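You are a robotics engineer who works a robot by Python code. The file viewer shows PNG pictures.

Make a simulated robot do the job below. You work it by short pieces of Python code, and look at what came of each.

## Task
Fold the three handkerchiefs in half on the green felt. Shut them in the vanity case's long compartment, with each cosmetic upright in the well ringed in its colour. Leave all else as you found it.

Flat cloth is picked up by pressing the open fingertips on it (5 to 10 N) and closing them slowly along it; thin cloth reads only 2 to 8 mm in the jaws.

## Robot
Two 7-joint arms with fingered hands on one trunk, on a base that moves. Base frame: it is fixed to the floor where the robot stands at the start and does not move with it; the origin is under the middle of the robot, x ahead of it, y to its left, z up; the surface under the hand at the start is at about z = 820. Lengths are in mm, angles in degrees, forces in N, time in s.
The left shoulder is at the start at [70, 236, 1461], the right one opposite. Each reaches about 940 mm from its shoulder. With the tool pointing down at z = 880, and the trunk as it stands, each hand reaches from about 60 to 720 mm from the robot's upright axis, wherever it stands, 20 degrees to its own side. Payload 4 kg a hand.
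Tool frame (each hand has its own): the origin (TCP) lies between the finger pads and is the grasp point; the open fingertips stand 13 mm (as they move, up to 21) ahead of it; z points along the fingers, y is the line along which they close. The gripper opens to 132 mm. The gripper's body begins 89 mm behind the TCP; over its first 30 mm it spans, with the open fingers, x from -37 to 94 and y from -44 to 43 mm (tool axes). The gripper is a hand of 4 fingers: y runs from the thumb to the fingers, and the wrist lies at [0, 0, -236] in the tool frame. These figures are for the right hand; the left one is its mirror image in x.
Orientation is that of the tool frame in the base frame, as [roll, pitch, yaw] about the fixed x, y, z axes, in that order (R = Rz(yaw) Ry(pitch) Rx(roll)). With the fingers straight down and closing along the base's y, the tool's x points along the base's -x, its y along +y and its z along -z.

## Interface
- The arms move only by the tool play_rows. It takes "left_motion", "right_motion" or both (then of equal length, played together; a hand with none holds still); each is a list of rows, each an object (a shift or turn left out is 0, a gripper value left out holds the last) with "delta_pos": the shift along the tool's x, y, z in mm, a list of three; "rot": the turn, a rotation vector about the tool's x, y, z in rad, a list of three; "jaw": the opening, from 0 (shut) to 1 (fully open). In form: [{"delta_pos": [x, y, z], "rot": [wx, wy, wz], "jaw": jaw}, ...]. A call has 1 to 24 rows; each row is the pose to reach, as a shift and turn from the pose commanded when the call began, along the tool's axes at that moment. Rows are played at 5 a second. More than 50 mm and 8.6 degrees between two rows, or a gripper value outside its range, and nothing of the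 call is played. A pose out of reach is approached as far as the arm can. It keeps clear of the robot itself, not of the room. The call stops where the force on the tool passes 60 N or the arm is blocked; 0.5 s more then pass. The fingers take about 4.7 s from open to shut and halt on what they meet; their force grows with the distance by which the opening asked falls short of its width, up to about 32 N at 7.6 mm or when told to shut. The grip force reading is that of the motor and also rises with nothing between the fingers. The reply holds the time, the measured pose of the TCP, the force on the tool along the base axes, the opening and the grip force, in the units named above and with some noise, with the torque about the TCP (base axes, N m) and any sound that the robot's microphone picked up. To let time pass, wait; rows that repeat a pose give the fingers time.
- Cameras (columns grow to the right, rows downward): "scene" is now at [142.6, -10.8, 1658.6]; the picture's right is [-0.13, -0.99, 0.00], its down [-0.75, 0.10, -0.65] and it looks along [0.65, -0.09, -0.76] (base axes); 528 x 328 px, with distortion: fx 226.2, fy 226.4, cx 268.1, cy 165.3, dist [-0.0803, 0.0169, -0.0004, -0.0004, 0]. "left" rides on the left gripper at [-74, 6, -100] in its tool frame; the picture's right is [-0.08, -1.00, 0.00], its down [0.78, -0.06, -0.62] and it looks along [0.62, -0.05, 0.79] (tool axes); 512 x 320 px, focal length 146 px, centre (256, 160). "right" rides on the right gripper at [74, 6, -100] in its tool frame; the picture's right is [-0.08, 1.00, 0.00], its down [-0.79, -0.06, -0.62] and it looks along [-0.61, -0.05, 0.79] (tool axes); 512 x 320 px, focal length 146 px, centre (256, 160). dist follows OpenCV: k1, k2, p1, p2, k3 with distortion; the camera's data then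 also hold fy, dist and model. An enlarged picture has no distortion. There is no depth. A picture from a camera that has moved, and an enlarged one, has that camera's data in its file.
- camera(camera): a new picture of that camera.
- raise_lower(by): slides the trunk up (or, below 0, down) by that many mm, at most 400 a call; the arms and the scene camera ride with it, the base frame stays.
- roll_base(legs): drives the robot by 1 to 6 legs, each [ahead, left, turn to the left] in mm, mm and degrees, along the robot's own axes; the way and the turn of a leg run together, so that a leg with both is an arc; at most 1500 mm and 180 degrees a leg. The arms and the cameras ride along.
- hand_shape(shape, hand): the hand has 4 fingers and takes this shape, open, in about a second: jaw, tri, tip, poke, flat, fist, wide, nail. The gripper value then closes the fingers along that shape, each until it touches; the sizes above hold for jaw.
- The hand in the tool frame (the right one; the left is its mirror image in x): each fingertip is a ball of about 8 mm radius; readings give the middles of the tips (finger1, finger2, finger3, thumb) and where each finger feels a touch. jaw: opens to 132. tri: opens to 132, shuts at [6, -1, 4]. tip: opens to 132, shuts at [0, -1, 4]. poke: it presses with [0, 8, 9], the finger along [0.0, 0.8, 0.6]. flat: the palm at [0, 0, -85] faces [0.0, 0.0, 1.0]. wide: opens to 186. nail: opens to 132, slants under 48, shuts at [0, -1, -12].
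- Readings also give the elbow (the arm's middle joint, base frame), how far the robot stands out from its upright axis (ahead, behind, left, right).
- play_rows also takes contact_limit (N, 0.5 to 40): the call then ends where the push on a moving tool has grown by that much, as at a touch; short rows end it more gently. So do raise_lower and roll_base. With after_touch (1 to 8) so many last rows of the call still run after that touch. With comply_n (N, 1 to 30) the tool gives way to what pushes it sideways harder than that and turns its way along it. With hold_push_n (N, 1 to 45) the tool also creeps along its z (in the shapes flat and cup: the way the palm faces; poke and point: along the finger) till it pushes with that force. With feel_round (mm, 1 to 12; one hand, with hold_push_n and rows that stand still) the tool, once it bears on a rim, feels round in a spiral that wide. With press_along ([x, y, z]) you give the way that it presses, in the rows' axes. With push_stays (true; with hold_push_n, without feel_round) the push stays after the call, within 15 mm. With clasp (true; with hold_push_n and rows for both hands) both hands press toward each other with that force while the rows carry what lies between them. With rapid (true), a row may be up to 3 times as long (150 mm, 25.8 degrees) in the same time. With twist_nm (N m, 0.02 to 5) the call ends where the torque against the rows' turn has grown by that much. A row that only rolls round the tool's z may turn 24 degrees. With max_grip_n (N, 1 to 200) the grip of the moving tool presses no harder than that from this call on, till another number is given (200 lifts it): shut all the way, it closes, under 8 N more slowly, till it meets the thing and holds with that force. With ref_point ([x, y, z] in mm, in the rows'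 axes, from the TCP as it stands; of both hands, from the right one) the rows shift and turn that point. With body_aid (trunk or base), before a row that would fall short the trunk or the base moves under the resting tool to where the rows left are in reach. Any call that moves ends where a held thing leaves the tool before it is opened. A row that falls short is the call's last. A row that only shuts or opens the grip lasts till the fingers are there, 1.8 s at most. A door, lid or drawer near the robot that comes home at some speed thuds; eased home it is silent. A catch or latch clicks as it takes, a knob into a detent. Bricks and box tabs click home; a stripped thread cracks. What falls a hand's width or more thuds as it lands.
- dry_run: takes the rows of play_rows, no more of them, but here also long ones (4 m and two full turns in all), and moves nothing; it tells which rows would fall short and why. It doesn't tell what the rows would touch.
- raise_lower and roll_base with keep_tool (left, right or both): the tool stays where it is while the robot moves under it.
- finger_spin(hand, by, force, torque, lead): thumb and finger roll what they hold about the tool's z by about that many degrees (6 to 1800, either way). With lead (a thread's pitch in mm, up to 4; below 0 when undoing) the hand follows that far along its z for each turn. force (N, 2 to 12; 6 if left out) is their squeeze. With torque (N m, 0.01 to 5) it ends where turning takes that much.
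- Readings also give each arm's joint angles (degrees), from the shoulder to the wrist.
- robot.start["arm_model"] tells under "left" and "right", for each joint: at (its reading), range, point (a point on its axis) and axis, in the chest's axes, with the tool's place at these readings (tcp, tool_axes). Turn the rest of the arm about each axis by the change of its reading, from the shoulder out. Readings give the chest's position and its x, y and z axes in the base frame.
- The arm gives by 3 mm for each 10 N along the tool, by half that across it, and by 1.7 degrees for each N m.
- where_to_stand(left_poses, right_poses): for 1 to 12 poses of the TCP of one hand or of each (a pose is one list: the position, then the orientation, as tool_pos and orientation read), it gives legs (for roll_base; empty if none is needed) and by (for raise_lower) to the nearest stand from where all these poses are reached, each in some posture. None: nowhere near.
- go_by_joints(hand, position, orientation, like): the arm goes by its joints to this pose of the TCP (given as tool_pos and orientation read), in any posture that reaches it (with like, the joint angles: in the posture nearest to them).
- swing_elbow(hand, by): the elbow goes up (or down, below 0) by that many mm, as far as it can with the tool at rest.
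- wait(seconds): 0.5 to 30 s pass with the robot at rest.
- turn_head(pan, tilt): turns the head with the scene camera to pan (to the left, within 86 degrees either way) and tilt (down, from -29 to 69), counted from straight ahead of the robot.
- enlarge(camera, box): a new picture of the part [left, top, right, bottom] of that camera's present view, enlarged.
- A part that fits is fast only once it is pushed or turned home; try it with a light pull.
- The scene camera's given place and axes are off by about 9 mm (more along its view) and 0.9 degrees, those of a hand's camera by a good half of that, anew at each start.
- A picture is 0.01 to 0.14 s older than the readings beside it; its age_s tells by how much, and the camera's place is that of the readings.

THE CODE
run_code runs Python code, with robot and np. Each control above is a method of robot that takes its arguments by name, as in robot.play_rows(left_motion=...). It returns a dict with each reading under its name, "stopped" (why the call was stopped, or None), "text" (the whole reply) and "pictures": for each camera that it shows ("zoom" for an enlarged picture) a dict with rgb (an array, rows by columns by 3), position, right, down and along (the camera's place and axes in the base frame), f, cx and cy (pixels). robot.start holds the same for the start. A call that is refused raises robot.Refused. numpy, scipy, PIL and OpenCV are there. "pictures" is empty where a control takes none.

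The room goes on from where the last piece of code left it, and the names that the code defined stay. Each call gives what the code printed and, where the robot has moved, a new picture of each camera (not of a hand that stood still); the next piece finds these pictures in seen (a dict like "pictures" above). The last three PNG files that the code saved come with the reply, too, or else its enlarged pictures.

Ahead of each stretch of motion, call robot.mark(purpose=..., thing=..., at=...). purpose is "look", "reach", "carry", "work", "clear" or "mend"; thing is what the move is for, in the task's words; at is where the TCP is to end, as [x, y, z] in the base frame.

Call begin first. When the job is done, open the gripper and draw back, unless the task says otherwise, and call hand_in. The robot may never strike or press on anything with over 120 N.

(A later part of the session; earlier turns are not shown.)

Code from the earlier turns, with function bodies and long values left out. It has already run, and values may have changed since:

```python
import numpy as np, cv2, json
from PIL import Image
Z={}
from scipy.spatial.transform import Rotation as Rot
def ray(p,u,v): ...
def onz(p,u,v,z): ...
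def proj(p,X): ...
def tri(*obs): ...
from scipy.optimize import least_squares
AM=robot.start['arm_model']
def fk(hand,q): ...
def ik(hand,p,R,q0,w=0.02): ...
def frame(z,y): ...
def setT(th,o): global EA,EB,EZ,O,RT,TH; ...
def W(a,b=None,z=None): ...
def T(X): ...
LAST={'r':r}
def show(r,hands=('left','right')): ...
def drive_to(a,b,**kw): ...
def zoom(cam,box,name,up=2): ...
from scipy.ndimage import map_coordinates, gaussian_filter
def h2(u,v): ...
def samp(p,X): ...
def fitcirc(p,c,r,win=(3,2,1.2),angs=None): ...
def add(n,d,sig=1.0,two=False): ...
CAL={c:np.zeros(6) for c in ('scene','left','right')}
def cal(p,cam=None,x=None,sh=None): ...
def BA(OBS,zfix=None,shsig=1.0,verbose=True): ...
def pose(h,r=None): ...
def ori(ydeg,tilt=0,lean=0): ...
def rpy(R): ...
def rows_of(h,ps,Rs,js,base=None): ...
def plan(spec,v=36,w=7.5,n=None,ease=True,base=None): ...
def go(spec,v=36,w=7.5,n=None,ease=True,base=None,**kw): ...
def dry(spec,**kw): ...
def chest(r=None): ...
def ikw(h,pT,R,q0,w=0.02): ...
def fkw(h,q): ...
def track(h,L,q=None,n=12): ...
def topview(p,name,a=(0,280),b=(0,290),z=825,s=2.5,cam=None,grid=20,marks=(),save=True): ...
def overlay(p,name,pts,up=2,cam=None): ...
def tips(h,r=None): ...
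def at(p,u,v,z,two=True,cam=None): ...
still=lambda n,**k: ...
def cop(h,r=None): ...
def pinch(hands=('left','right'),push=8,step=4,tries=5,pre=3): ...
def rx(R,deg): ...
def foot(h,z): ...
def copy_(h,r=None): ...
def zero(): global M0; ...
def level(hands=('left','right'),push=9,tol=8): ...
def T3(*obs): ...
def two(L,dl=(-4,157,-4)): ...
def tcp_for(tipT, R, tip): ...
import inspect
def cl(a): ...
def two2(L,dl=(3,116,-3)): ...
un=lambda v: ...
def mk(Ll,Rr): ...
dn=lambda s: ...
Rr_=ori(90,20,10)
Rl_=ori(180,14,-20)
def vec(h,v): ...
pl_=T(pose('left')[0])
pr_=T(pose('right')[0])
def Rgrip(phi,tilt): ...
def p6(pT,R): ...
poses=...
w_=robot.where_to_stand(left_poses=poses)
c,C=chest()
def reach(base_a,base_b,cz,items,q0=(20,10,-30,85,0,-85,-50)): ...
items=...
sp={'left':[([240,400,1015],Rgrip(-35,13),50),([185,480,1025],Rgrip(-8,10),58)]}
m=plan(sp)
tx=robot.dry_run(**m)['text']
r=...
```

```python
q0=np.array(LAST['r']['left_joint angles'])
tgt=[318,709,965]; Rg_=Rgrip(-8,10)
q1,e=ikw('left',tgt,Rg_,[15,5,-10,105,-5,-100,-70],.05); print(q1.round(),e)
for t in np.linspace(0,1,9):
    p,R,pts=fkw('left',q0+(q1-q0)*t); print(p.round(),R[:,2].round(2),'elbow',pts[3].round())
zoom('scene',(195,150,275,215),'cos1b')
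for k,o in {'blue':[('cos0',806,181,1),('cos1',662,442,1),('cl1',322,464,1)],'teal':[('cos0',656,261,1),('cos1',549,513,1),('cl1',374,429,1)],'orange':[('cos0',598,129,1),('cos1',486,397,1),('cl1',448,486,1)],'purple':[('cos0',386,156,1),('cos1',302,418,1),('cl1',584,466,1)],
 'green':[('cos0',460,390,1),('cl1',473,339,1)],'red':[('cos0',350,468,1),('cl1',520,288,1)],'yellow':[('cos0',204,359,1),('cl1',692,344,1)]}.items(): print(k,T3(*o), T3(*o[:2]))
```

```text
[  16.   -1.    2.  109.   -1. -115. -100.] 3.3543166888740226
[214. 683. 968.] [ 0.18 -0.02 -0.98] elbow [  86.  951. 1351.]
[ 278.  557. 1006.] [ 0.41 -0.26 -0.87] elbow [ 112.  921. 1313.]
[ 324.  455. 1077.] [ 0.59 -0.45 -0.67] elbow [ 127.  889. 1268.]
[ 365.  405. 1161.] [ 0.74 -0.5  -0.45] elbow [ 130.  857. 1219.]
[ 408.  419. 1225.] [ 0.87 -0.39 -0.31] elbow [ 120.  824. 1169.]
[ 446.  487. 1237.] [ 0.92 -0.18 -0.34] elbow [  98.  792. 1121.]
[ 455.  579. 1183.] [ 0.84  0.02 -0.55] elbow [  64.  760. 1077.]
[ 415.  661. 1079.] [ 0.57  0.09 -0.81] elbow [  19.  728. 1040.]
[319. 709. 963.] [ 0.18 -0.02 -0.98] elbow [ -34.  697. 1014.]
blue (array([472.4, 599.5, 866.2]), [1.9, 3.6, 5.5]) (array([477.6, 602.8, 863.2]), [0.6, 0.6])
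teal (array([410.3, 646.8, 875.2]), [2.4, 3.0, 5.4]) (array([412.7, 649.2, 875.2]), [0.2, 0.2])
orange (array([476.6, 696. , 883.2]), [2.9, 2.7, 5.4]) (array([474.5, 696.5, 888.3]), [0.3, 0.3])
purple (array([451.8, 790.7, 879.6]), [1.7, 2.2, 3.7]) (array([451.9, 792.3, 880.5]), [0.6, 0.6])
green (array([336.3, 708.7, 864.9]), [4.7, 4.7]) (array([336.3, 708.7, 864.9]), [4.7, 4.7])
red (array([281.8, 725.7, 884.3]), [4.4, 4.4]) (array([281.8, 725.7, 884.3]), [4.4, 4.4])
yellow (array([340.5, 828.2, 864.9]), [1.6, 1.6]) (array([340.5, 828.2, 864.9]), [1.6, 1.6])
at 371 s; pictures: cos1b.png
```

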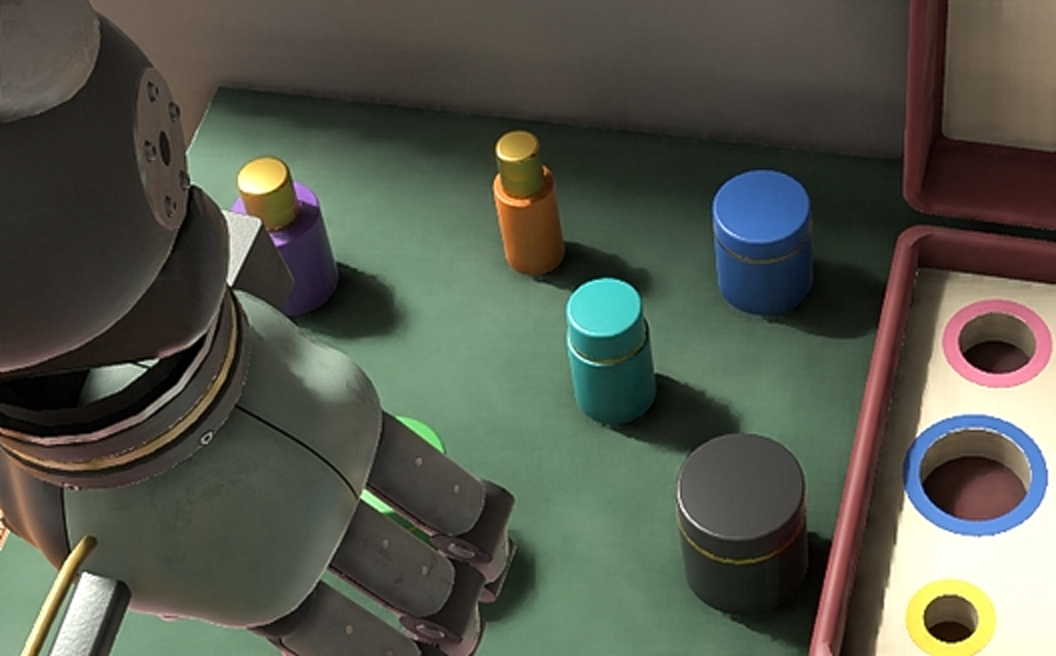

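```python
def dryl(L,h='left'):
    rows=rows_of(h,[W(p) for p,R in L],[R for p,R in L],[None]*len(L))
    print(robot.dry_run(**{h+'_motion':rows})['text'].split('\n')[0])
Rr0=pose('right')[1]
for name,L in {'green':[([338,709,930],Rgrip(-8,10)),([338,709,862],Rgrip(-8,10)),([338,709,935],Rgrip(-8,10)),([375,500,940],Rgrip(-15,10))],
 'blue':[([475,601,930],Rgrip(-45,10)),([475,601,860],Rgrip(-45,10)),([475,601,935],Rgrip(-45,10)),([379,502,935],Rgrip(-45,10)),([379,502,868],Rgrip(-45,10))],
 'black':[([345,585,930],Rgrip(-80,10)),([345,585,862],Rgrip(-80,10)),([345,585,935],Rgrip(-80,10)),([420,500,935],Rgrip(-15,10))],
 'purple':[([450,790,930],Rgrip(0,15)),([450,790,875],Rgrip(0,15)),([450,790,960],Rgrip(0,15))],'red':[([284,727,930],Rgrip(0,15)),([284,727,875],Rgrip(0,15)),([284,727,970],Rgrip(0,15))]}.items():
    print(name,end=': '); dryl(L)
q=track('left',[([338,709,930],Rgrip(-8,10)),([338,709,862],Rgrip(-8,10)),([375,361,935],Rgrip(-20,10)),([375,361,868],Rgrip(-20,10)),([437,430,870],Rgrip(-15,10)),([435,360,885],Rgrip(-25,20))])
```

```text
green: every row is in reach
blue: every row is in reach
black: every row is in reach
purple: every row is in reach
red: every row is in reach
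left [338, 709, 930] [  91.   43. -110.   98.  -64.   -9.   45.] 0.1 elbow [ 114.  920. 1334.]
left [338, 709, 862] [  84.   40. -113.   91.  -56.  -12.   41.] 0.0 elbow [ 121.  908. 1299.]
left [375, 361, 935] [  87.  -11. -107.   54.  -68.    0.   47.] 0.7 elbow [ 176.  611. 1314.]
left [375, 361, 868] [  80.  -14. -112.   46.  -62.    0.   43.] 0.1 elbow [ 165.  592. 1273.]
left [437, 430, 870] [  80.  -12. -115.   34.  -61.    7.   37.] 0.3 elbow [ 168.  605. 1270.]
left [435, 360, 885] [  82.  -11. -114.   46.  -52.   -3.   37.] 0.1 elbow [ 172.  610. 1280.]
at 371 s; pictures: scene
```

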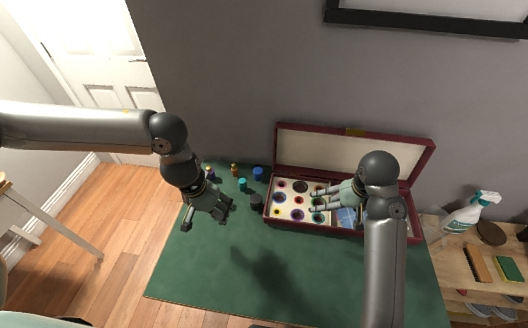

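```python
Z['g0']=Z['cl1']
sp={'left':[([280,700,955],Rgrip(-8,10),58),([325,706,925],Rgrip(-8,10),58)],'right':[([230,200,985],ori(90,12,0)),([160,100,975],ori(90,12,0))]}
m=plan(sp,v=34); tx=robot.dry_run(**m)['text']; print(tx.split('\n')[0])
if 'every row is in reach' in tx:
    r=robot.play_rows(**m); show(r)
    zoom('left',(176,70,336,170),'g1'); zoom('scene',(255,170,345,230),'ws')
```

```text
right hand would fall short: row 2, 3, 4, 5, 6, 7, 8, 9 (row 2: joint 6 at its end (1 is at the shoulder); short by 29.0 mm and 1.0 degrees; another posture of the arm reaches the last pose; with body_aid the robot looks for a place from which the rows are in reach)
at 371 s; pictures: scene
```

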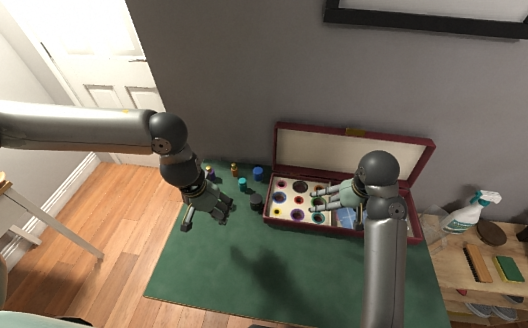

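```python
sp={'left':[([280,700,955],Rgrip(-8,10),58),([325,706,925],Rgrip(-8,10),58)],'right':[([255,210,965],ori(90,24,0)),([200,100,950],ori(90,28,0))]}
m=plan(sp,v=34); tx=robot.dry_run(**m)['text']; print(tx.split('\n')[0])
if 'every row is in reach' in tx:
    r=robot.play_rows(**m); show(r)
    zoom('left',(176,70,336,170),'g1'); zoom('scene',(255,170,345,230),'ws')
```

```text
every row is in reach
t 373.9 stopped None base [246.3, 357.5, -16.8] chest z 1338.5
  left T [324.8 704.9 924.6] rpy [-179.8, -9.9, -25.1] F [0.1 0.2 0.2] w 57.2 g 0.0 q [  90.   44. -109.  101.  -65.  -11.   47.]
  right T [199.1  99.3 949.4] rpy [180.0, 27.9, 162.8] F [ 0.7 -0.7  0.9] w 38.7 g 0.1 q [  -7.  -10.   24.  135.   31. -101. -145.]
   > left joints allow a turn about the tool's z of: [230.0, -130.0]
   > right joints allow a turn about the tool's z of: [330.0, -10.0]
at 374 s; pictures: scene, right, left, g1.png, ws.png
```

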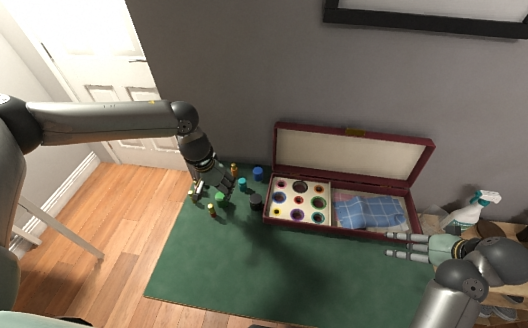

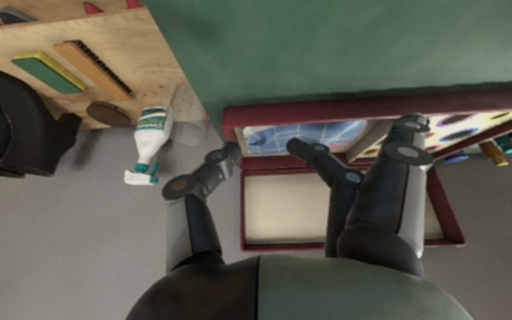

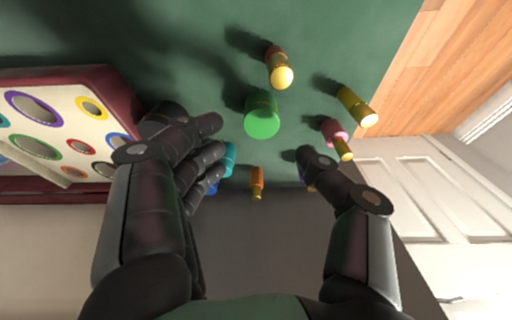

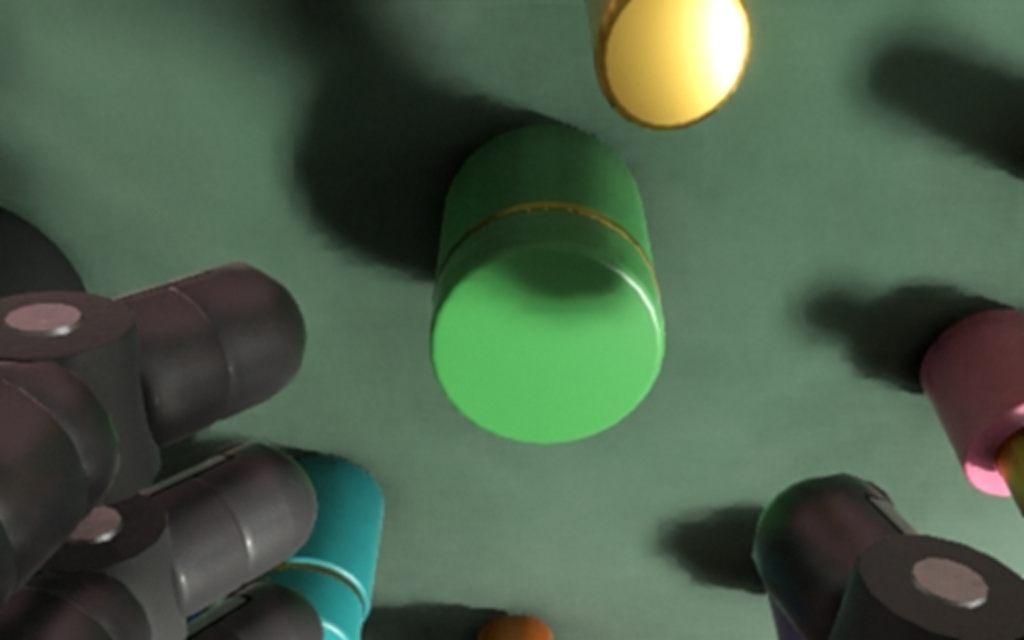

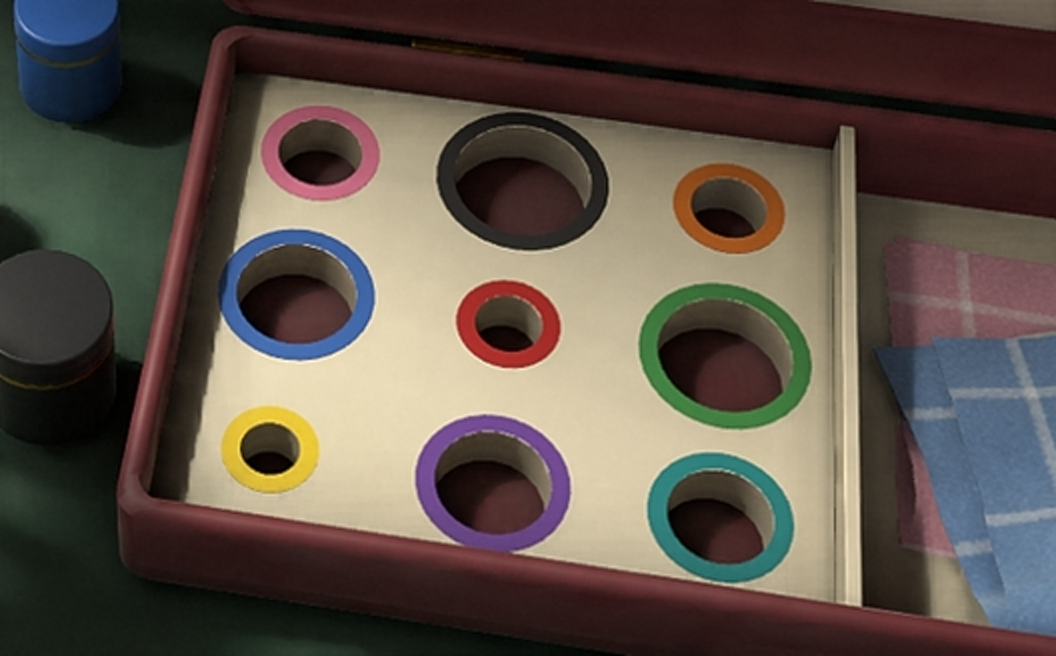

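```python
from scipy.ndimage import gaussian_filter1d
def edges(q,uv,nrm,w,sig=1.2):
    s=np.arange(-w,w+.01,.25); im=q['_s'] if '_s' in q else gaussian_filter(q['rgb'].astype(float),(.7,.7,0)); q['_s']=im
    P_=uv[:,None,:]+s[None,:,None]*nrm[:,None,:]
    ok=((P_[...,0]>1)&(P_[...,0]<im.shape[1]-2)&(P_[...,1]>1)&(P_[...,1]<im.shape[0]-2)).all(1)
    v=np.stack([map_coordinates(im[...,c],[P_[...,1],P_[...,0]],order=1,mode='nearest') for c in range(3)],-1)
    g=np.linalg.norm(np.gradient(gaussian_filter1d(v,2,axis=1),axis=1),axis=2)*4
    i=(g*np.exp(-.5*(s/(1.3*w))**2)).argmax(1); gm=g[np.arange(len(i)),i]; ok&=(i>1)&(i<len(s)-2)&(gm>2.0)
    ww=np.clip(g-.6*gm[:,None],0,None)*(np.abs(s[None]-s[i][:,None])<2.5); d=(ww*s).sum(1)/(ww.sum(1)+1e-9)
    return d,ok,v[:,0],v[:,-1]
def fitmodel(pics,model,x0,wins=(10,6,3.5,2.5),prior=None,accept=None,draw=None):
    """model(x,q) -> list of curves (n x 3, table frame)"""
    x=np.array(x0,float); qs=[cal(p) for p in pics]
    def pr(x,q):
        U=[];N=[];K=[]
        for k,c in enumerate(model(x,q)):
            u=proj(q,W(c)); t=np.gradient(u,axis=0); t/=np.linalg.norm(t,axis=1)[:,None]+1e-9
            U.append(u);N.append(np.stack([t[:,1],-t[:,0]],1));K+=[k]*len(u)
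        return np.vstack(U),np.vstack(N),np.array(K)
    for w in wins:
        obs=[]
        for q in qs:
            u,n,K=pr(x,q); d,ok,v0,v1=edges(q,u,n,w)
            if accept: ok&=accept(K,v0,v1)
            obs.append((u+d[:,None]*n,n,ok))
        def f(y):
            e=[((pr(y,q)[0]-t)*n).sum(1)[ok] for q,(t,n,ok) in zip(qs,obs)]
            return np.concatenate(e)
        def g(y): 
            e=f(y); fs=max(.5,w/6); e=np.sign(e)*fs*np.sqrt(np.log1p((e/fs)**2))
            return np.r_[e,prior(y)] if prior else e
        x=least_squares(g,x,x_scale=1,diff_step=None).x
    e=f(x)
    if draw:
        q=qs[-1]; im=cv2.resize(q['rgb'],None,fx=2,fy=2,interpolation=cv2.INTER_CUBIC)
        for u in pr(x,q)[0]: cv2.circle(im,(int(round(u[0]*2+.5)),int(round(u[1]*2+.5))),1,(255,0,0),-1)
        Image.fromarray(im).save(draw+'.png')
    return x,round(float(np.median(np.abs(e))),2),int((np.abs(e)<1).sum())
def circ(c,r,z,n=48,a0=0,a1=2*np.pi): t=np.linspace(a0,a1,n); return np.stack([c[0]+r*np.cos(t),c[1]+r*np.sin(t),np.full(n,z)],1)
NAMES=['pink','black','orange','blue','red','green','yellow','purple','teal']
RO=dict(zip(NAMES,[20.5,29.4,18.8,25.9,17,27.7,15.4,24.2,22.3]))
LAY={n:np.array([59.8*(1-i//3),70.45*(1-i%3)]) for i,n in enumerate(NAMES)}
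def wellc(x,n):
    c,s=np.cos(np.radians(x[3])),np.sin(np.radians(x[3])); l=LAY[n]; return np.array([x[0]+c*l[0]-s*l[1],x[1]+s*l[0]+c*l[1],x[2]])
def wmodel(names): return lambda x,q:[circ(wellc(x,n),RO[n],x[2],int(RO[n]*2)) for n in names]
xw,e,k=fitmodel([Z['ws']],wmodel(NAMES),[378,431,849.5,-1.6],wins=(16,10,6,3,2.5),prior=lambda y:[(y[2]-849.5)*3],draw='fw'); print(xw.round(1),e,k)
for n in NAMES:
    c=wellc(xw,n); o=[]
    for r0 in (RO[n],RO[n]-6.3):
        x,e,k=fitmodel([Z['ws']],lambda x,q:[circ(x,x[2],xw[2],60)],[c[0],c[1],r0],wins=(4,2.5)); o.append(x.round(1))
    print(n,c.round(1),*o)
def cmodel(x,q):   # a, b, ztop, r, zbottom
    o=T(q['position']); d=o[:2]-x[:2]; D=np.linalg.norm(d); ph=np.arctan2(d[1],d[0]); al=np.arccos(min(.99,x[3]/D))
    zs=np.linspace(x[4]+3,x[2]-3,12)
    side=[np.stack([np.full(12,x[0]+x[3]*np.cos(ph+s*al)),np.full(12,x[1]+x[3]*np.sin(ph+s*al)),zs],1) for s in (-1,1)]
    return [circ(x,x[3]-.3,x[2]-.6,40,ph+al,ph+2*np.pi-al),circ(x,x[3]-.3,x[4]+.5,20,ph-al,ph+al)]+side
print(T3(('g0',473,339,1),('g1',547,345,1)))
xg,e,k=fitmodel([Z['g0'],Z['g1']],cmodel,[334,706,864,20,818],draw='fc'); print(xg.round(1),e,k)
```

```text
[375.1 437.2 849.4  -1.4] 0.19 391
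pink [436.5 506.2 849.4] [436.2 506.1  20.7] [436.3 506.2  14.4]
black [434.9 435.7 849.4] [434.6 435.8  29.6] [435.  435.8  23.7]
orange [433.2 365.3 849.4] [432.8 365.4  18.9] [432.9 365.4  12.6]
blue [376.8 507.6 849.4] [376.8 507.5  26. ] [376.7 507.6  19.7]
red [375.1 437.2 849.4] [375.1 437.2  17.1] [375.2 437.   10.9]
green [373.4 366.7 849.4] [373.4 366.7  27.8] [373.5 366.5  21.8]
yellow [317.  509.  849.4] [317.2 509.   15.6] [317.4 509.1   9.3]
purple [315.3 438.6 849.4] [315.6 438.6  24.2] [315.4 438.6  18. ]
teal [313.6 368.2 849.4] [313.8 368.1  22.5] [313.9 368.   16.4]
(array([332.3, 705.5, 863.3]), [0.5, 0.5])
[333.7 705.2 864.8  21.3 814.5] 0.36 142
at 374 s; pictures: fw.png, fc.png
```

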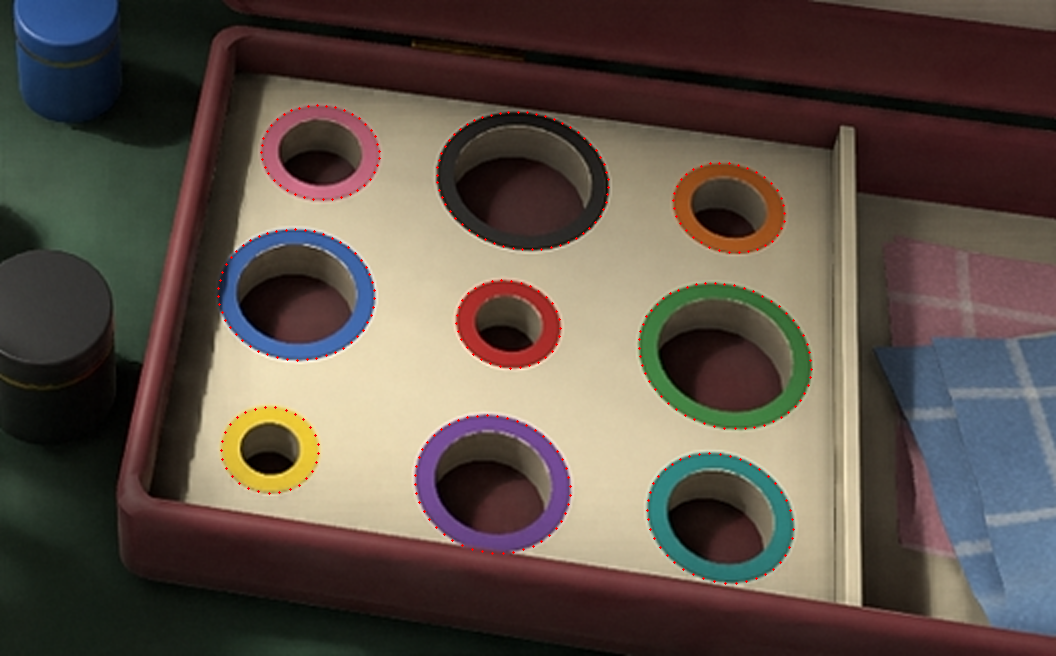

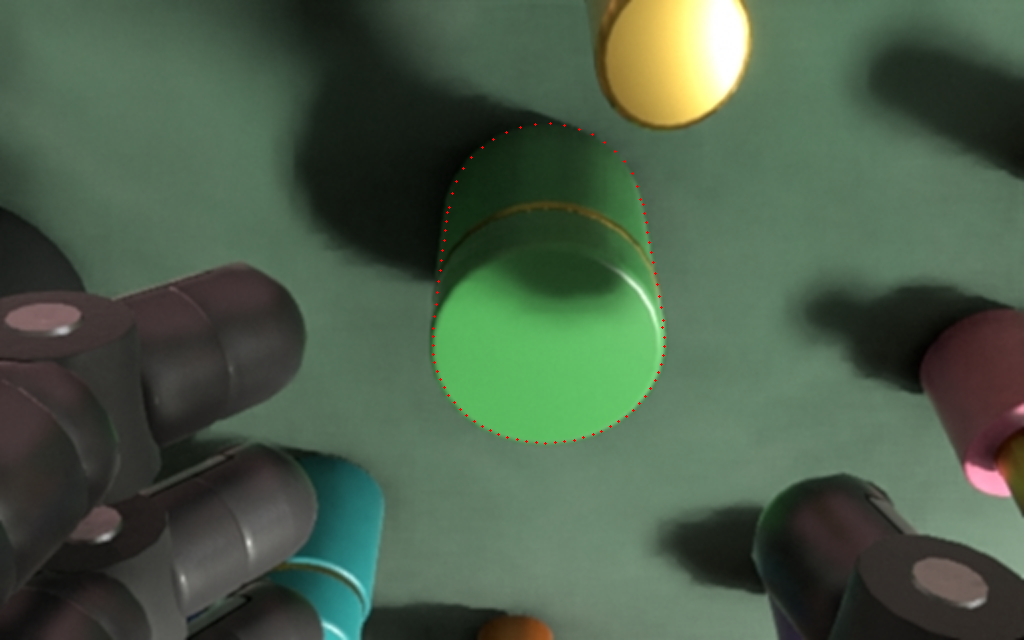

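```python
zoom('scene',(185,160,275,225),'cos2')
C0={'black':(345,585,872,22),'blue':(476,602,866,18.5),'green':(338,709,869,20.5),'teal':(412,649,875,15)}
CY={}
for n,(a,b,z,r_) in C0.items():
    for pics in (['cos0'],['cos2']):
        x,e,k=fitmodel([Z[p] for p in pics],cmodel,[a,b,z,r_,821.5],wins=(14,8,4,2.5),prior=lambda y:[(y[4]-821.5)*5],draw='f_'+n); print(n,pics,x.round(1),e,k)
    CY[n]=x
Image.open('cos2.png').save('cos2b.png')
```

```text
black ['cos0'] [345.5 586.1 872.7  22.1 821.5] 0.23 75
black ['cos2'] [345.3 586.3 872.1  22.3 821.5] 0.22 74
blue ['cos0'] [476.  603.1 867.1  18.8 821.5] 0.13 82
blue ['cos2'] [475.7 602.9 866.9  19.  821.5] 0.1 81
green ['cos0'] [338.1 711.1 870.2  20.2 821.5] 0.11 79
green ['cos2'] [337.8 710.8 870.   20.4 821.5] 0.41 64
teal ['cos0'] [412.  649.2 876.1  14.2 821.5] 0.23 75
teal ['cos2'] [412.1 649.5 874.1  15.  821.5] 0.27 69
at 374 s; pictures: f_green.png, f_teal.png, cos2b.png
```

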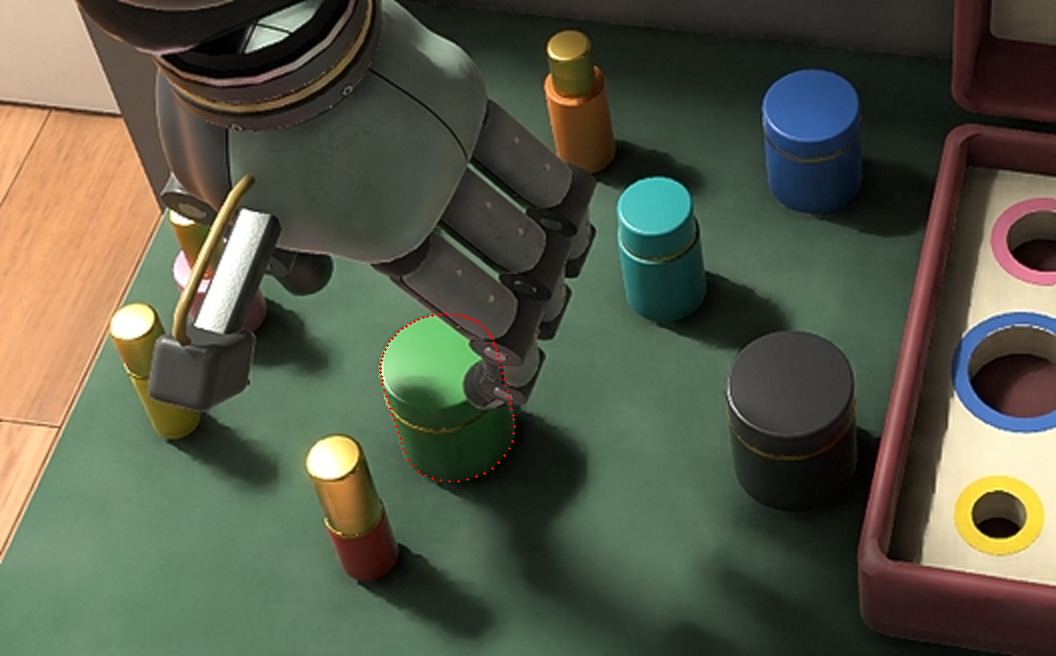

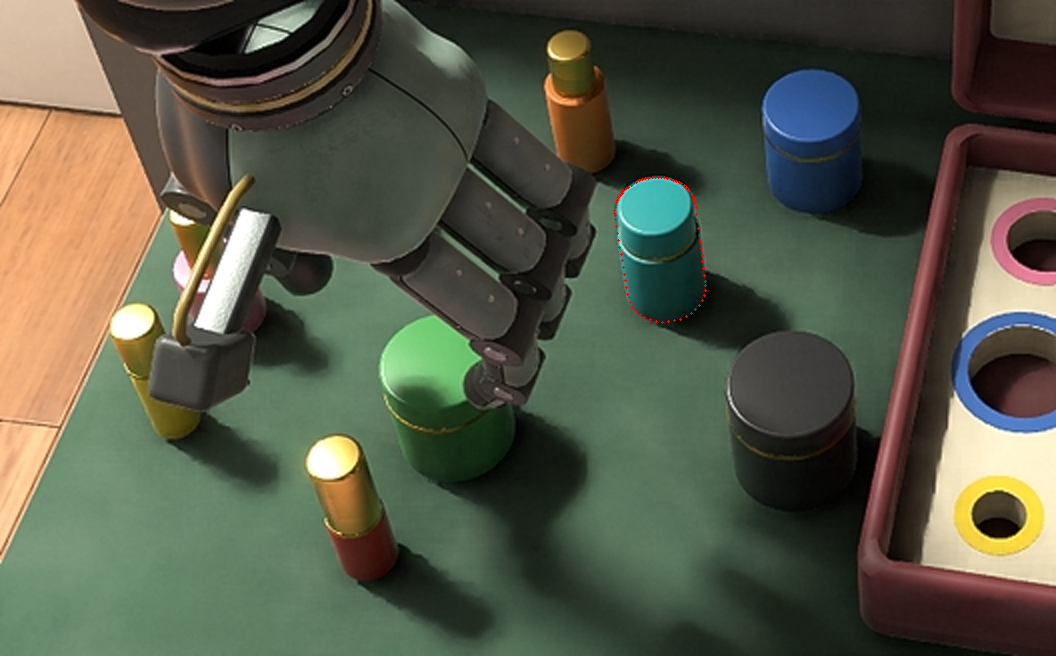

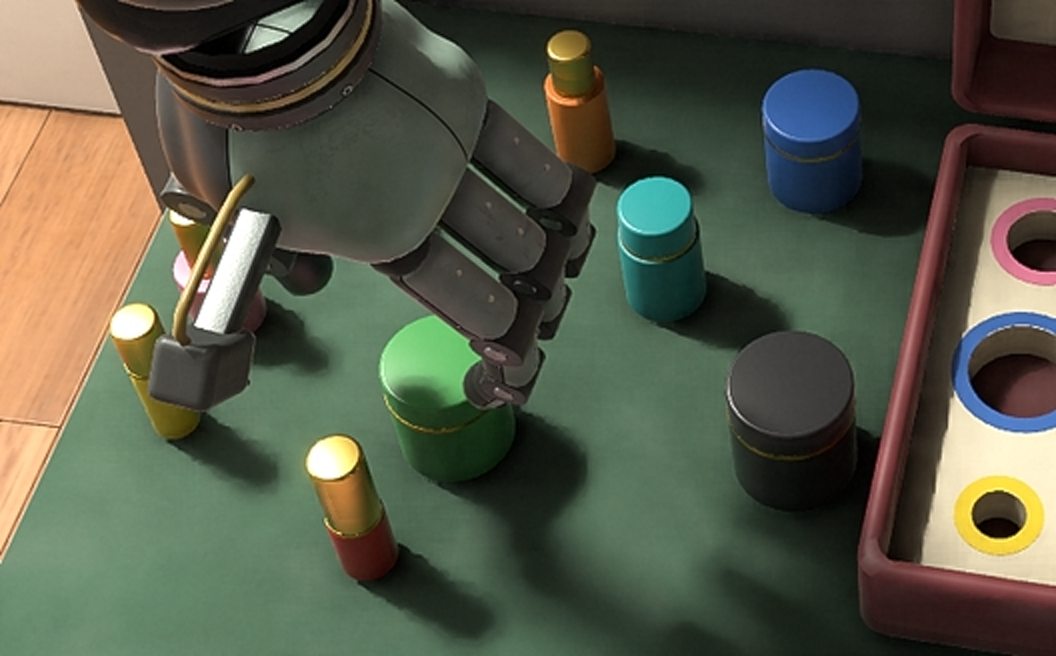

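```python
RI=dict(pink=12.9,black=22.2,orange=11.1,blue=18.4,red=9.4,green=20.3,yellow=7.8,purple=16.5,teal=14.9)
HH=dict(black=50.8,blue=45.5,green=48.6,teal=54)
def cfix(n): return lambda x,q:cmodel(np.array([x[0],x[1],x[2],RI[n],x[2]-HH[n]]),q)
for pics in (['g1'],['g0']):
    x,e,k=fitmodel([Z[p] for p in pics],cfix('green'),[332,705,866],wins=(10,6,3.5,2.5),draw='fc'+pics[0]); print(pics,x.round(1),e,k)
x,e,k=fitmodel([Z['g1']],cmodel,[333.7,705.2,864.8,21.3,814.5],prior=lambda y:[(y[3]-20.3)*30]); print(x.round(1),e,k)
print(Z['g1']['f'],seen['left']['f'],CAL)
# the tray seen in the same hand picture gives the height offset of this arm
pl=zoom('left',(0,50,160,190),'wl')
x,e,k=fitmodel([pl],wmodel(['yellow','purple','red','green','teal']),xw+[-4,-5,-4,0],wins=(20,12,6,3,2.5),draw='fw'); print(x.round(1),e,k,xw.round(1))
```

```text
['g1'] [329.  705.2 871.8] 0.23 67
['g0'] [328.  705.  869.9] 0.3 77
[328.1 705.1 872.8  20.3 825.9] 0.23 68
466.1 145.7 {'scene': array([ 5.821,  3.277,  9.277,  0.034, -0.326,  0.085]), 'left': array([-4.66 , -0.281,  1.31 ,  0.26 , -0.022, -0.076]), 'right': array([-5.039,  2.902, -1.136, -0.063, -0.602,  0.035])}
[367.4 433.  850.2  -1.5] 0.18 179 [375.1 437.2 849.4  -1.4]
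at 374 s; pictures: fcg0.png, wl.png, fw.png
```

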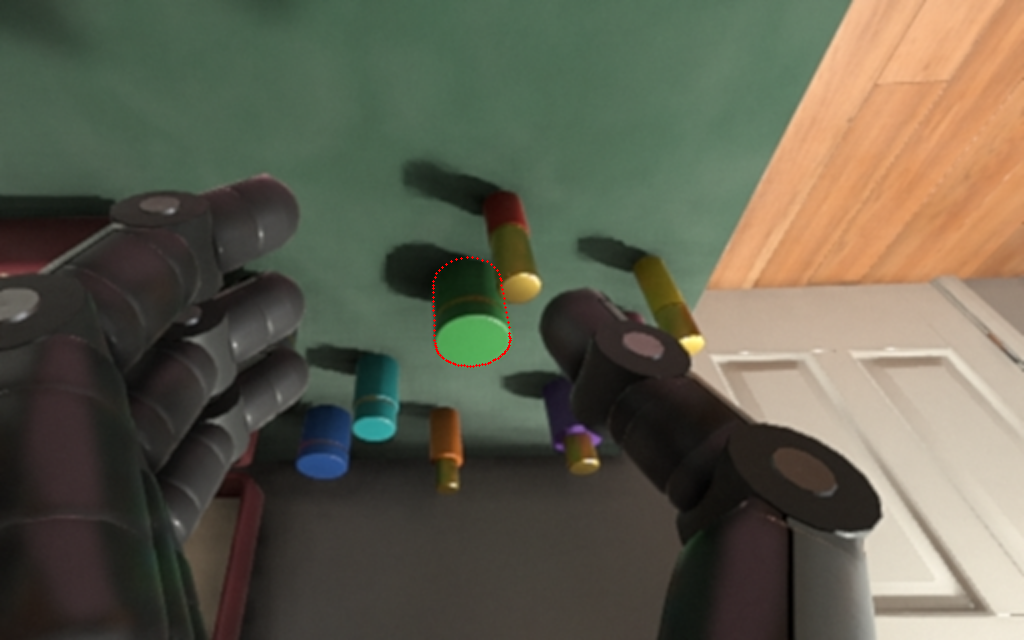

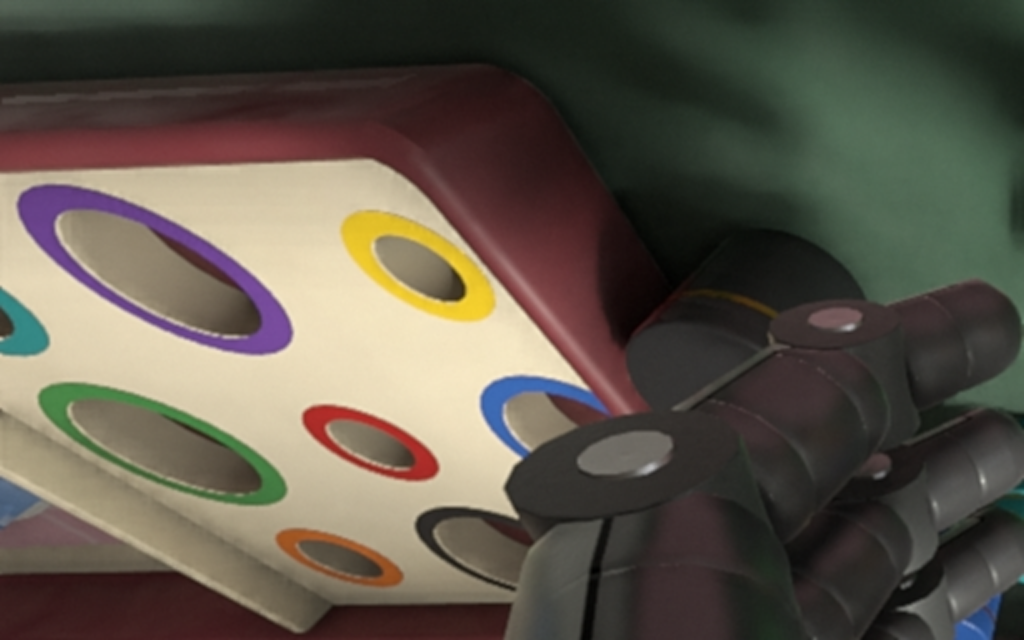

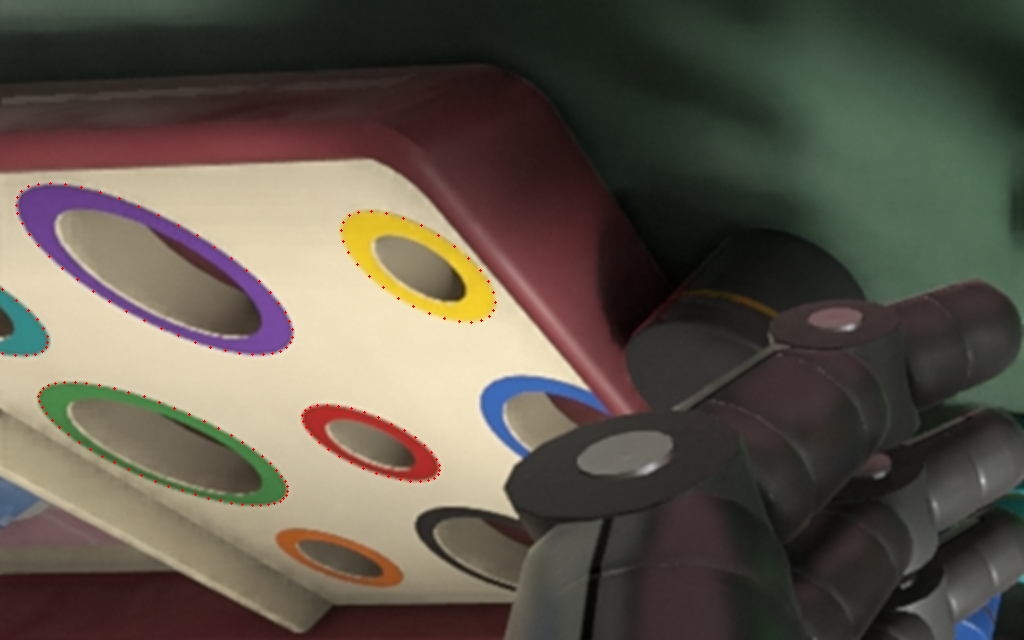

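```python
POS=dict(black=(345.4,586.2),blue=(475.8,603),green=(338,711),teal=(412,649.3),orange=(475,697),purple=(449,790),pink=(375,813),yellow=(327,815),red=(284,728))
HH.update(orange=66,purple=63,pink=65,yellow=65,red=66.5)
RG=dict(RI); RG.update(teal=13.8,orange=7.8,purple=9.5,pink=6.8,red=8.8,yellow=7.6)
def handsph(w):
    S=[]; yt=w/2+8
    for x,sg in ((-23,1),(0,1),(23,1),(0,-1)):
        y=yt+(1.5 if sg<0 else 0); a=np.array([x,sg*y,4.5]); b=np.array([x,sg*(y+15*(1-(y-8)/80)),-10]); c=np.array([x,sg*(45+(y-8)*.38),-37]); d=np.array([x,sg*32,-85])
        S+=[(a,8.5),((a+b)/2,8.7),(b,10.5),((b+c)/2,9.5),(c,12.5),((c+d)/2,11)]
    return S+[(np.array([-74,6,-103.]),23),(np.array([-50,6,-118.]),14),(np.array([0,0,-112.]),45),(np.array([45,0,-125.]),17),(np.array([0,0,-175.]),38),(np.array([0,0,-236.]),50)]
def dbox(p,lo,hi): q=np.maximum(np.maximum(np.array(lo)-p,p-np.array(hi)),0); return np.linalg.norm(q)
def dcyl(p,c,r,zt): return np.hypot(max(np.hypot(p[0]-c[0],p[1]-c[1])-r,0),max(p[2]-zt,0))
def obst(p,cyls):
    c,s=np.cos(np.radians(xw[3])),np.sin(np.radians(xw[3])); d=p[:2]-xw[:2]; l=np.array([c*d[0]+s*d[1],-s*d[0]+c*d[1],p[2]])
    o={'front':dbox(l,[-96,-400,820],[-88,115,866]),'back':dbox(l,[88,-400,820],[96,115,866]),'left':dbox(l,[-96,107,820],[96,115,866]),'div':dbox(l,[-89,-111,820],[89,-105,862]),'tray':dbox(l,[-89,-105,820],[89,108,850]),'wall':540-p[0]}
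    u=np.array([l[0]-95,l[1],l[2]-866]); ca,sa=np.cos(np.radians(7)),np.sin(np.radians(7)); o['lid']=dbox(np.array([u[0]*ca-u[2]*sa,u[1],u[0]*sa+u[2]*ca]),[0,-400,0],[45,115,196])
    for n,(cc,r,zt) in cyls.items(): o[n]=dcyl(p,cc,r,zt)
    k=min(o,key=o.get); return o[k],k
def clear(c,ztip,R,w,cyls):
    Rt=RT.T@R; p=np.array([c[0],c[1],ztip])-Rt@np.array([0,-.7,4.5]); best=(99,'')
    for s,r in handsph(w):
        d,k=obst(p+Rt@s,cyls); best=min(best,(round(d-r,1),k))
    return best
ORDER=['green','blue','black','teal','purple','orange','pink','red','yellow']
DEP=dict(green=9,blue=8,black=9,teal=8,purple=9,orange=9,pink=11,red=11,yellow=11); TILT=dict(green=10,blue=10,black=12,teal=12,purple=14,orange=20,pink=16,red=14,yellow=12)
for i,n in enumerate(ORDER):
    cy={k:(POS[k],RI[k],821.5+HH[k]) for k in ORDER[i+1:]}; cy.update({k:(wellc(xw,k),RI[k],829.5+HH[k]) for k in ORDER[:i]})
    print(n,'pick',[(ph,)+clear(POS[n],821.5+HH[n]-DEP[n],Rgrip(ph,TILT[n]),2*RG[n]+12,cy) for ph in (20,0,-20,-40,-60,-80)])
    print('   place',[(ph,)+clear(wellc(xw,n),829.5+HH[n]-DEP[n],Rgrip(ph,TILT[n]),2*RG[n]+8,cy) for ph in (20,0,-20,-40,-60,-80)])
c=wellc(xw,'green'); print(fitmodel([Z['ws']],lambda x,q:[circ(c,21.8,x[0],30,-.9,.9)],[829.5],wins=(5,3)))
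```

```text
green pick [(20, np.float64(22.4), 'teal'), (0, np.float64(31.2), 'teal'), (-20, np.float64(29.1), 'red'), (-40, np.float64(14.6), 'red'), (-60, np.float64(-2.0), 'red'), (-80, np.float64(-10.5), 'red')]
   place [(20, np.float64(-5.4), 'div'), (0, np.float64(-5.2), 'div'), (-20, np.float64(-0.7), 'div'), (-40, np.float64(2.6), 'div'), (-60, np.float64(2.6), 'div'), (-80, np.float64(4.0), 'div')]
blue pick [(20, np.float64(-12.5), 'lid'), (0, np.float64(-12.5), 'lid'), (-20, np.float64(-8.6), 'lid'), (-40, np.float64(2.0), 'back'), (-60, np.float64(6.8), 'left'), (-80, np.float64(-0.4), 'wall')]
   place [(20, np.float64(-0.9), 'left'), (0, np.float64(-3.0), 'left'), (-20, np.float64(-1.4), 'left'), (-40, np.float64(2.2), 'left'), (-60, np.float64(4.5), 'tray'), (-80, np.float64(4.5), 'tray')]
black pick [(20, np.float64(-8.5), 'left'), (0, np.float64(-8.5), 'left'), (-20, np.float64(-8.5), 'left'), (-40, np.float64(-5.9), 'left'), (-60, np.float64(-6.4), 'left'), (-80, np.float64(-4.0), 'left')]
   place [(20, np.float64(-6.9), 'lid'), (0, np.float64(2.7), 'back'), (-20, np.float64(8.0), 'tray'), (-40, np.float64(-0.2), 'back'), (-60, np.float64(-12.5), 'lid'), (-80, np.float64(-12.5), 'lid')]
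teal pick [(20, np.float64(40.1), 'left'), (0, np.float64(44.9), 'orange'), (-20, np.float64(31.5), 'orange'), (-40, np.float64(19.2), 'orange'), (-60, np.float64(12.9), 'orange'), (-80, np.float64(17.4), 'orange')]
   place [(20, np.float64(0.4), 'div'), (0, np.float64(-0.6), 'front'), (-20, np.float64(-3.8), 'front'), (-40, np.float64(-3.8), 'front'), (-60, np.float64(-3.8), 'front'), (-80, np.float64(-3.8), 'front')]
purple pick [(20, np.float64(31.5), 'orange'), (0, np.float64(34.4), 'orange'), (-20, np.float64(35.5), 'orange'), (-40, np.float64(22.7), 'pink'), (-60, np.float64(9.9), 'pink'), (-80, np.float64(7.2), 'pink')]
   place [(20, np.float64(7.7), 'teal'), (0, np.float64(5.1), 'front'), (-20, np.float64(3.4), 'front'), (-40, np.float64(3.4), 'front'), (-60, np.float64(3.4), 'front'), (-80, np.float64(3.6), 'front')]
orange pick [(20, np.float64(26.9), 'wall'), (0, np.float64(34.9), 'wall'), (-20, np.float64(43.9), 'wall'), (-40, np.float64(31.2), 'wall'), (-60, np.float64(16.2), 'wall'), (-80, np.float64(5.6), 'wall')]
   place [(20, np.float64(2.1), 'lid'), (0, np.float64(8.0), 'lid'), (-20, np.float64(6.3), 'green'), (-40, np.float64(-0.0), 'green'), (-60, np.float64(-4.8), 'lid'), (-80, np.float64(-12.5), 'lid')]
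pink pick [(20, np.float64(25.2), 'yellow'), (0, np.float64(18.7), 'yellow'), (-20, np.float64(8.4), 'yellow'), (-40, np.float64(-5.4), 'yellow'), (-60, np.float64(-10.5), 'yellow'), (-80, np.float64(-3.4), 'yellow')]
   place [(20, np.float64(0.6), 'lid'), (0, np.float64(6.9), 'lid'), (-20, np.float64(7.8), 'blue'), (-40, np.float64(2.7), 'blue'), (-60, np.float64(-6.2), 'lid'), (-80, np.float64(-12.5), 'lid')]
red pick [(20, np.float64(62.0), 'yellow'), (0, np.float64(51.2), 'yellow'), (-20, np.float64(40.1), 'yellow'), (-40, np.float64(36.3), 'yellow'), (-60, np.float64(42.4), 'yellow'), (-80, np.float64(55.6), 'yellow')]
   place [(20, np.float64(6.7), 'black'), (0, np.float64(14.3), 'black'), (-20, np.float64(7.3), 'purple'), (-40, np.float64(-5.8), 'purple'), (-60, np.float64(-8.9), 'purple'), (-80, np.float64(1.0), 'purple')]
yellow pick [(20, 99, ''), (0, 99, ''), (-20, 99, ''), (-40, 99, ''), (-60, 99, ''), (-80, 99, '')]
   place [(20, np.float64(5.5), 'purple'), (0, np.float64(5.6), 'front'), (-20, np.float64(4.2), 'front'), (-40, np.float64(4.2), 'front'), (-60, np.float64(4.2), 'front'), (-80, np.float64(4.8), 'front')]
(array([831.404]), 0.09, 30)
at 374 s; pictures: none, as the robot has not moved
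```

```python
OFF=np.array([0,-.7,4.5])
def grasp(n,c,R,w,dep,F=8,rows=7):
    t=tcp_for([c[0],c[1],c[2]-dep],R,OFF)
    robot.mark(purpose='reach',thing=LBL[n],at=W(t).tolist())
    r=go({'left':[(t+[0,0,22],R,w),(t,R,w)]},v=18,contact_limit=None) if False else go({'left':[(t+[0,0,22],R,w),(t,R,w)]},v=18)
    p=zoom('left',(176,70,336,170),n+'_pre')
    return t
LBL=dict(green='green jar',blue='blue jar',black='black jar',teal='teal bottle',purple='purple bottle',orange='orange bottle',pink='pink nail polish',red='red lipstick',yellow='yellow lipstick')
Rg_=Rgrip(-8,10)
t=grasp('green',[329.3,705.3,871.5],Rg_,52,9)
x,e,k=fitmodel([Z['green_pre']],cfix('green'),[329.3,705.3,871.5],wins=(10,6,3.5,2.5),draw='fc'); print(x.round(1),e,k)
p0,R0=pose('left'); print('top centre in tool',(R0.T@(W(x)-p0)).round(1),'grip pt',(R0.T@(W(x-[0,0,9])-p0)).round(1)); print(np.round(LAST['r']['left_fingertips'],1))
```

```text
t 375.3 stopped None base [246.3, 357.6, -16.8] chest z 1338.2
  left T [328.  704.8 866.9] rpy [-179.8, -9.9, -25.1] F [0.2 0.3 0.3] w 51.3 g 0.0 q [  85.   42. -112.   96.  -58.  -14.   44.]
   > left joints allow a turn about the tool's z of: [230.0, -140.0]
[328.8 704.9 871.1] 0.61 43
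top centre in tool [ 1.5 -0.2 -4. ] grip pt [-0.  -0.1  4.8]
[[-23.   33.7   5.7]
 [  0.5  33.5   5.2]
 [ 24.   33.8   5.3]
 [ -0.7 -34.6   3.8]]
at 375 s; pictures: scene, left, green_pre.png, fc.png
```

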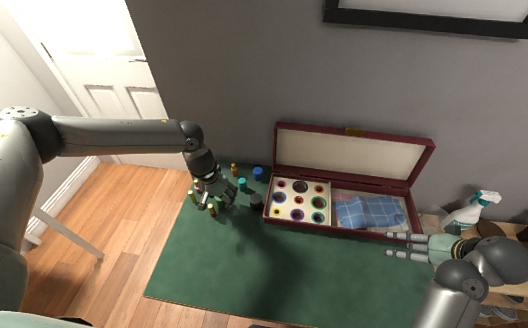

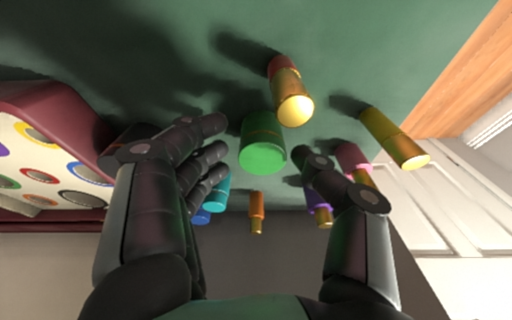

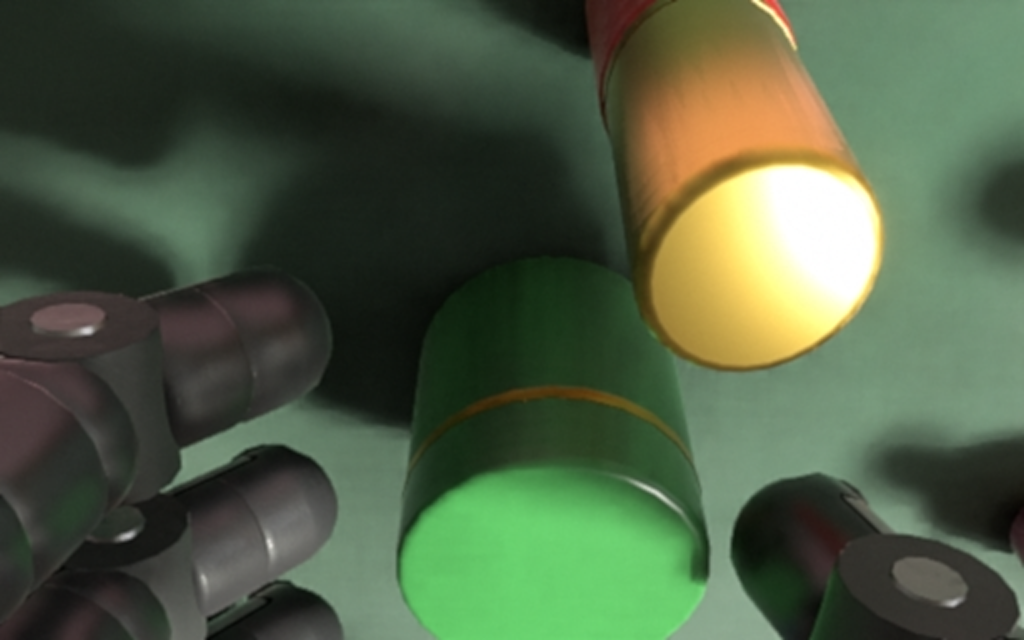

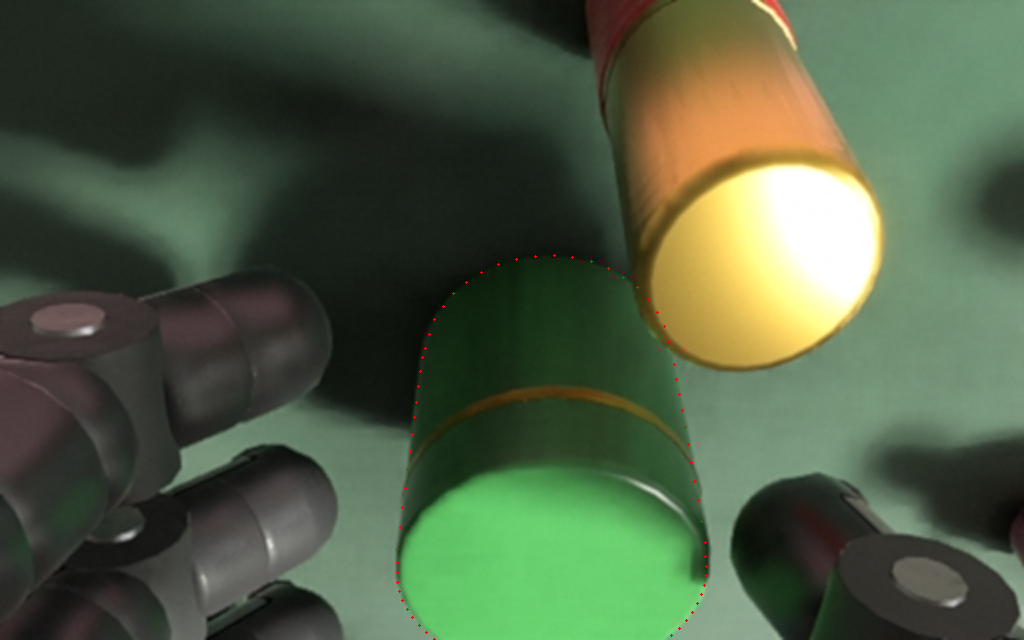

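```python
q=cal(Z['green_pre']); print((proj(q,tips('left'))*2+.5).round())
r=robot.play_rows(left_motion=[{'delta_pos':[0,-2.3,0]}]+[{'delta_pos':[0,-2.3,0],'jaw':0} for _ in range(7)],max_grip_n=8); show(r,['left']); print(np.round(r['left_fingertips'],1))
BOX=(166,85,356,204)
p=zoom('left',BOX,'green_in')
x,e,k=fitmodel([p],cfix('green'),x,wins=(8,5,3.5,2.5),draw='fc'); print(x.round(1),e,k)
```

```text
[[289. 359.]
 [302. 523.]
 [310. 650.]
 [801. 554.]]
t 378.7 stopped None base [246.3, 357.5, -16.8] chest z 1338.2
  left T [328.5 706.8 867.2] rpy [-179.9, -9.9, -25.1] F [0.2 0.1 0.2] w 26.8 g 6.0 q [  85.   42. -112.   96.  -58.  -13.   43.]
   > left_touch: [-, [0.9, 20.8, 6.5], [18.3, 15.1, 5.3], [-0.2, -19.5, 3.7]]
   > left joints allow a turn about the tool's z of: [230.0, -140.0]
[[-22.7   5.6   3.4]
 [  0.2  27.2   5.5]
 [ 23.2  20.1   4.9]
 [ -0.1 -26.8   3.4]]
[329.2 704.1 870.1] 0.41 52
at 379 s; pictures: scene, left, green_in.png, fc.png
```

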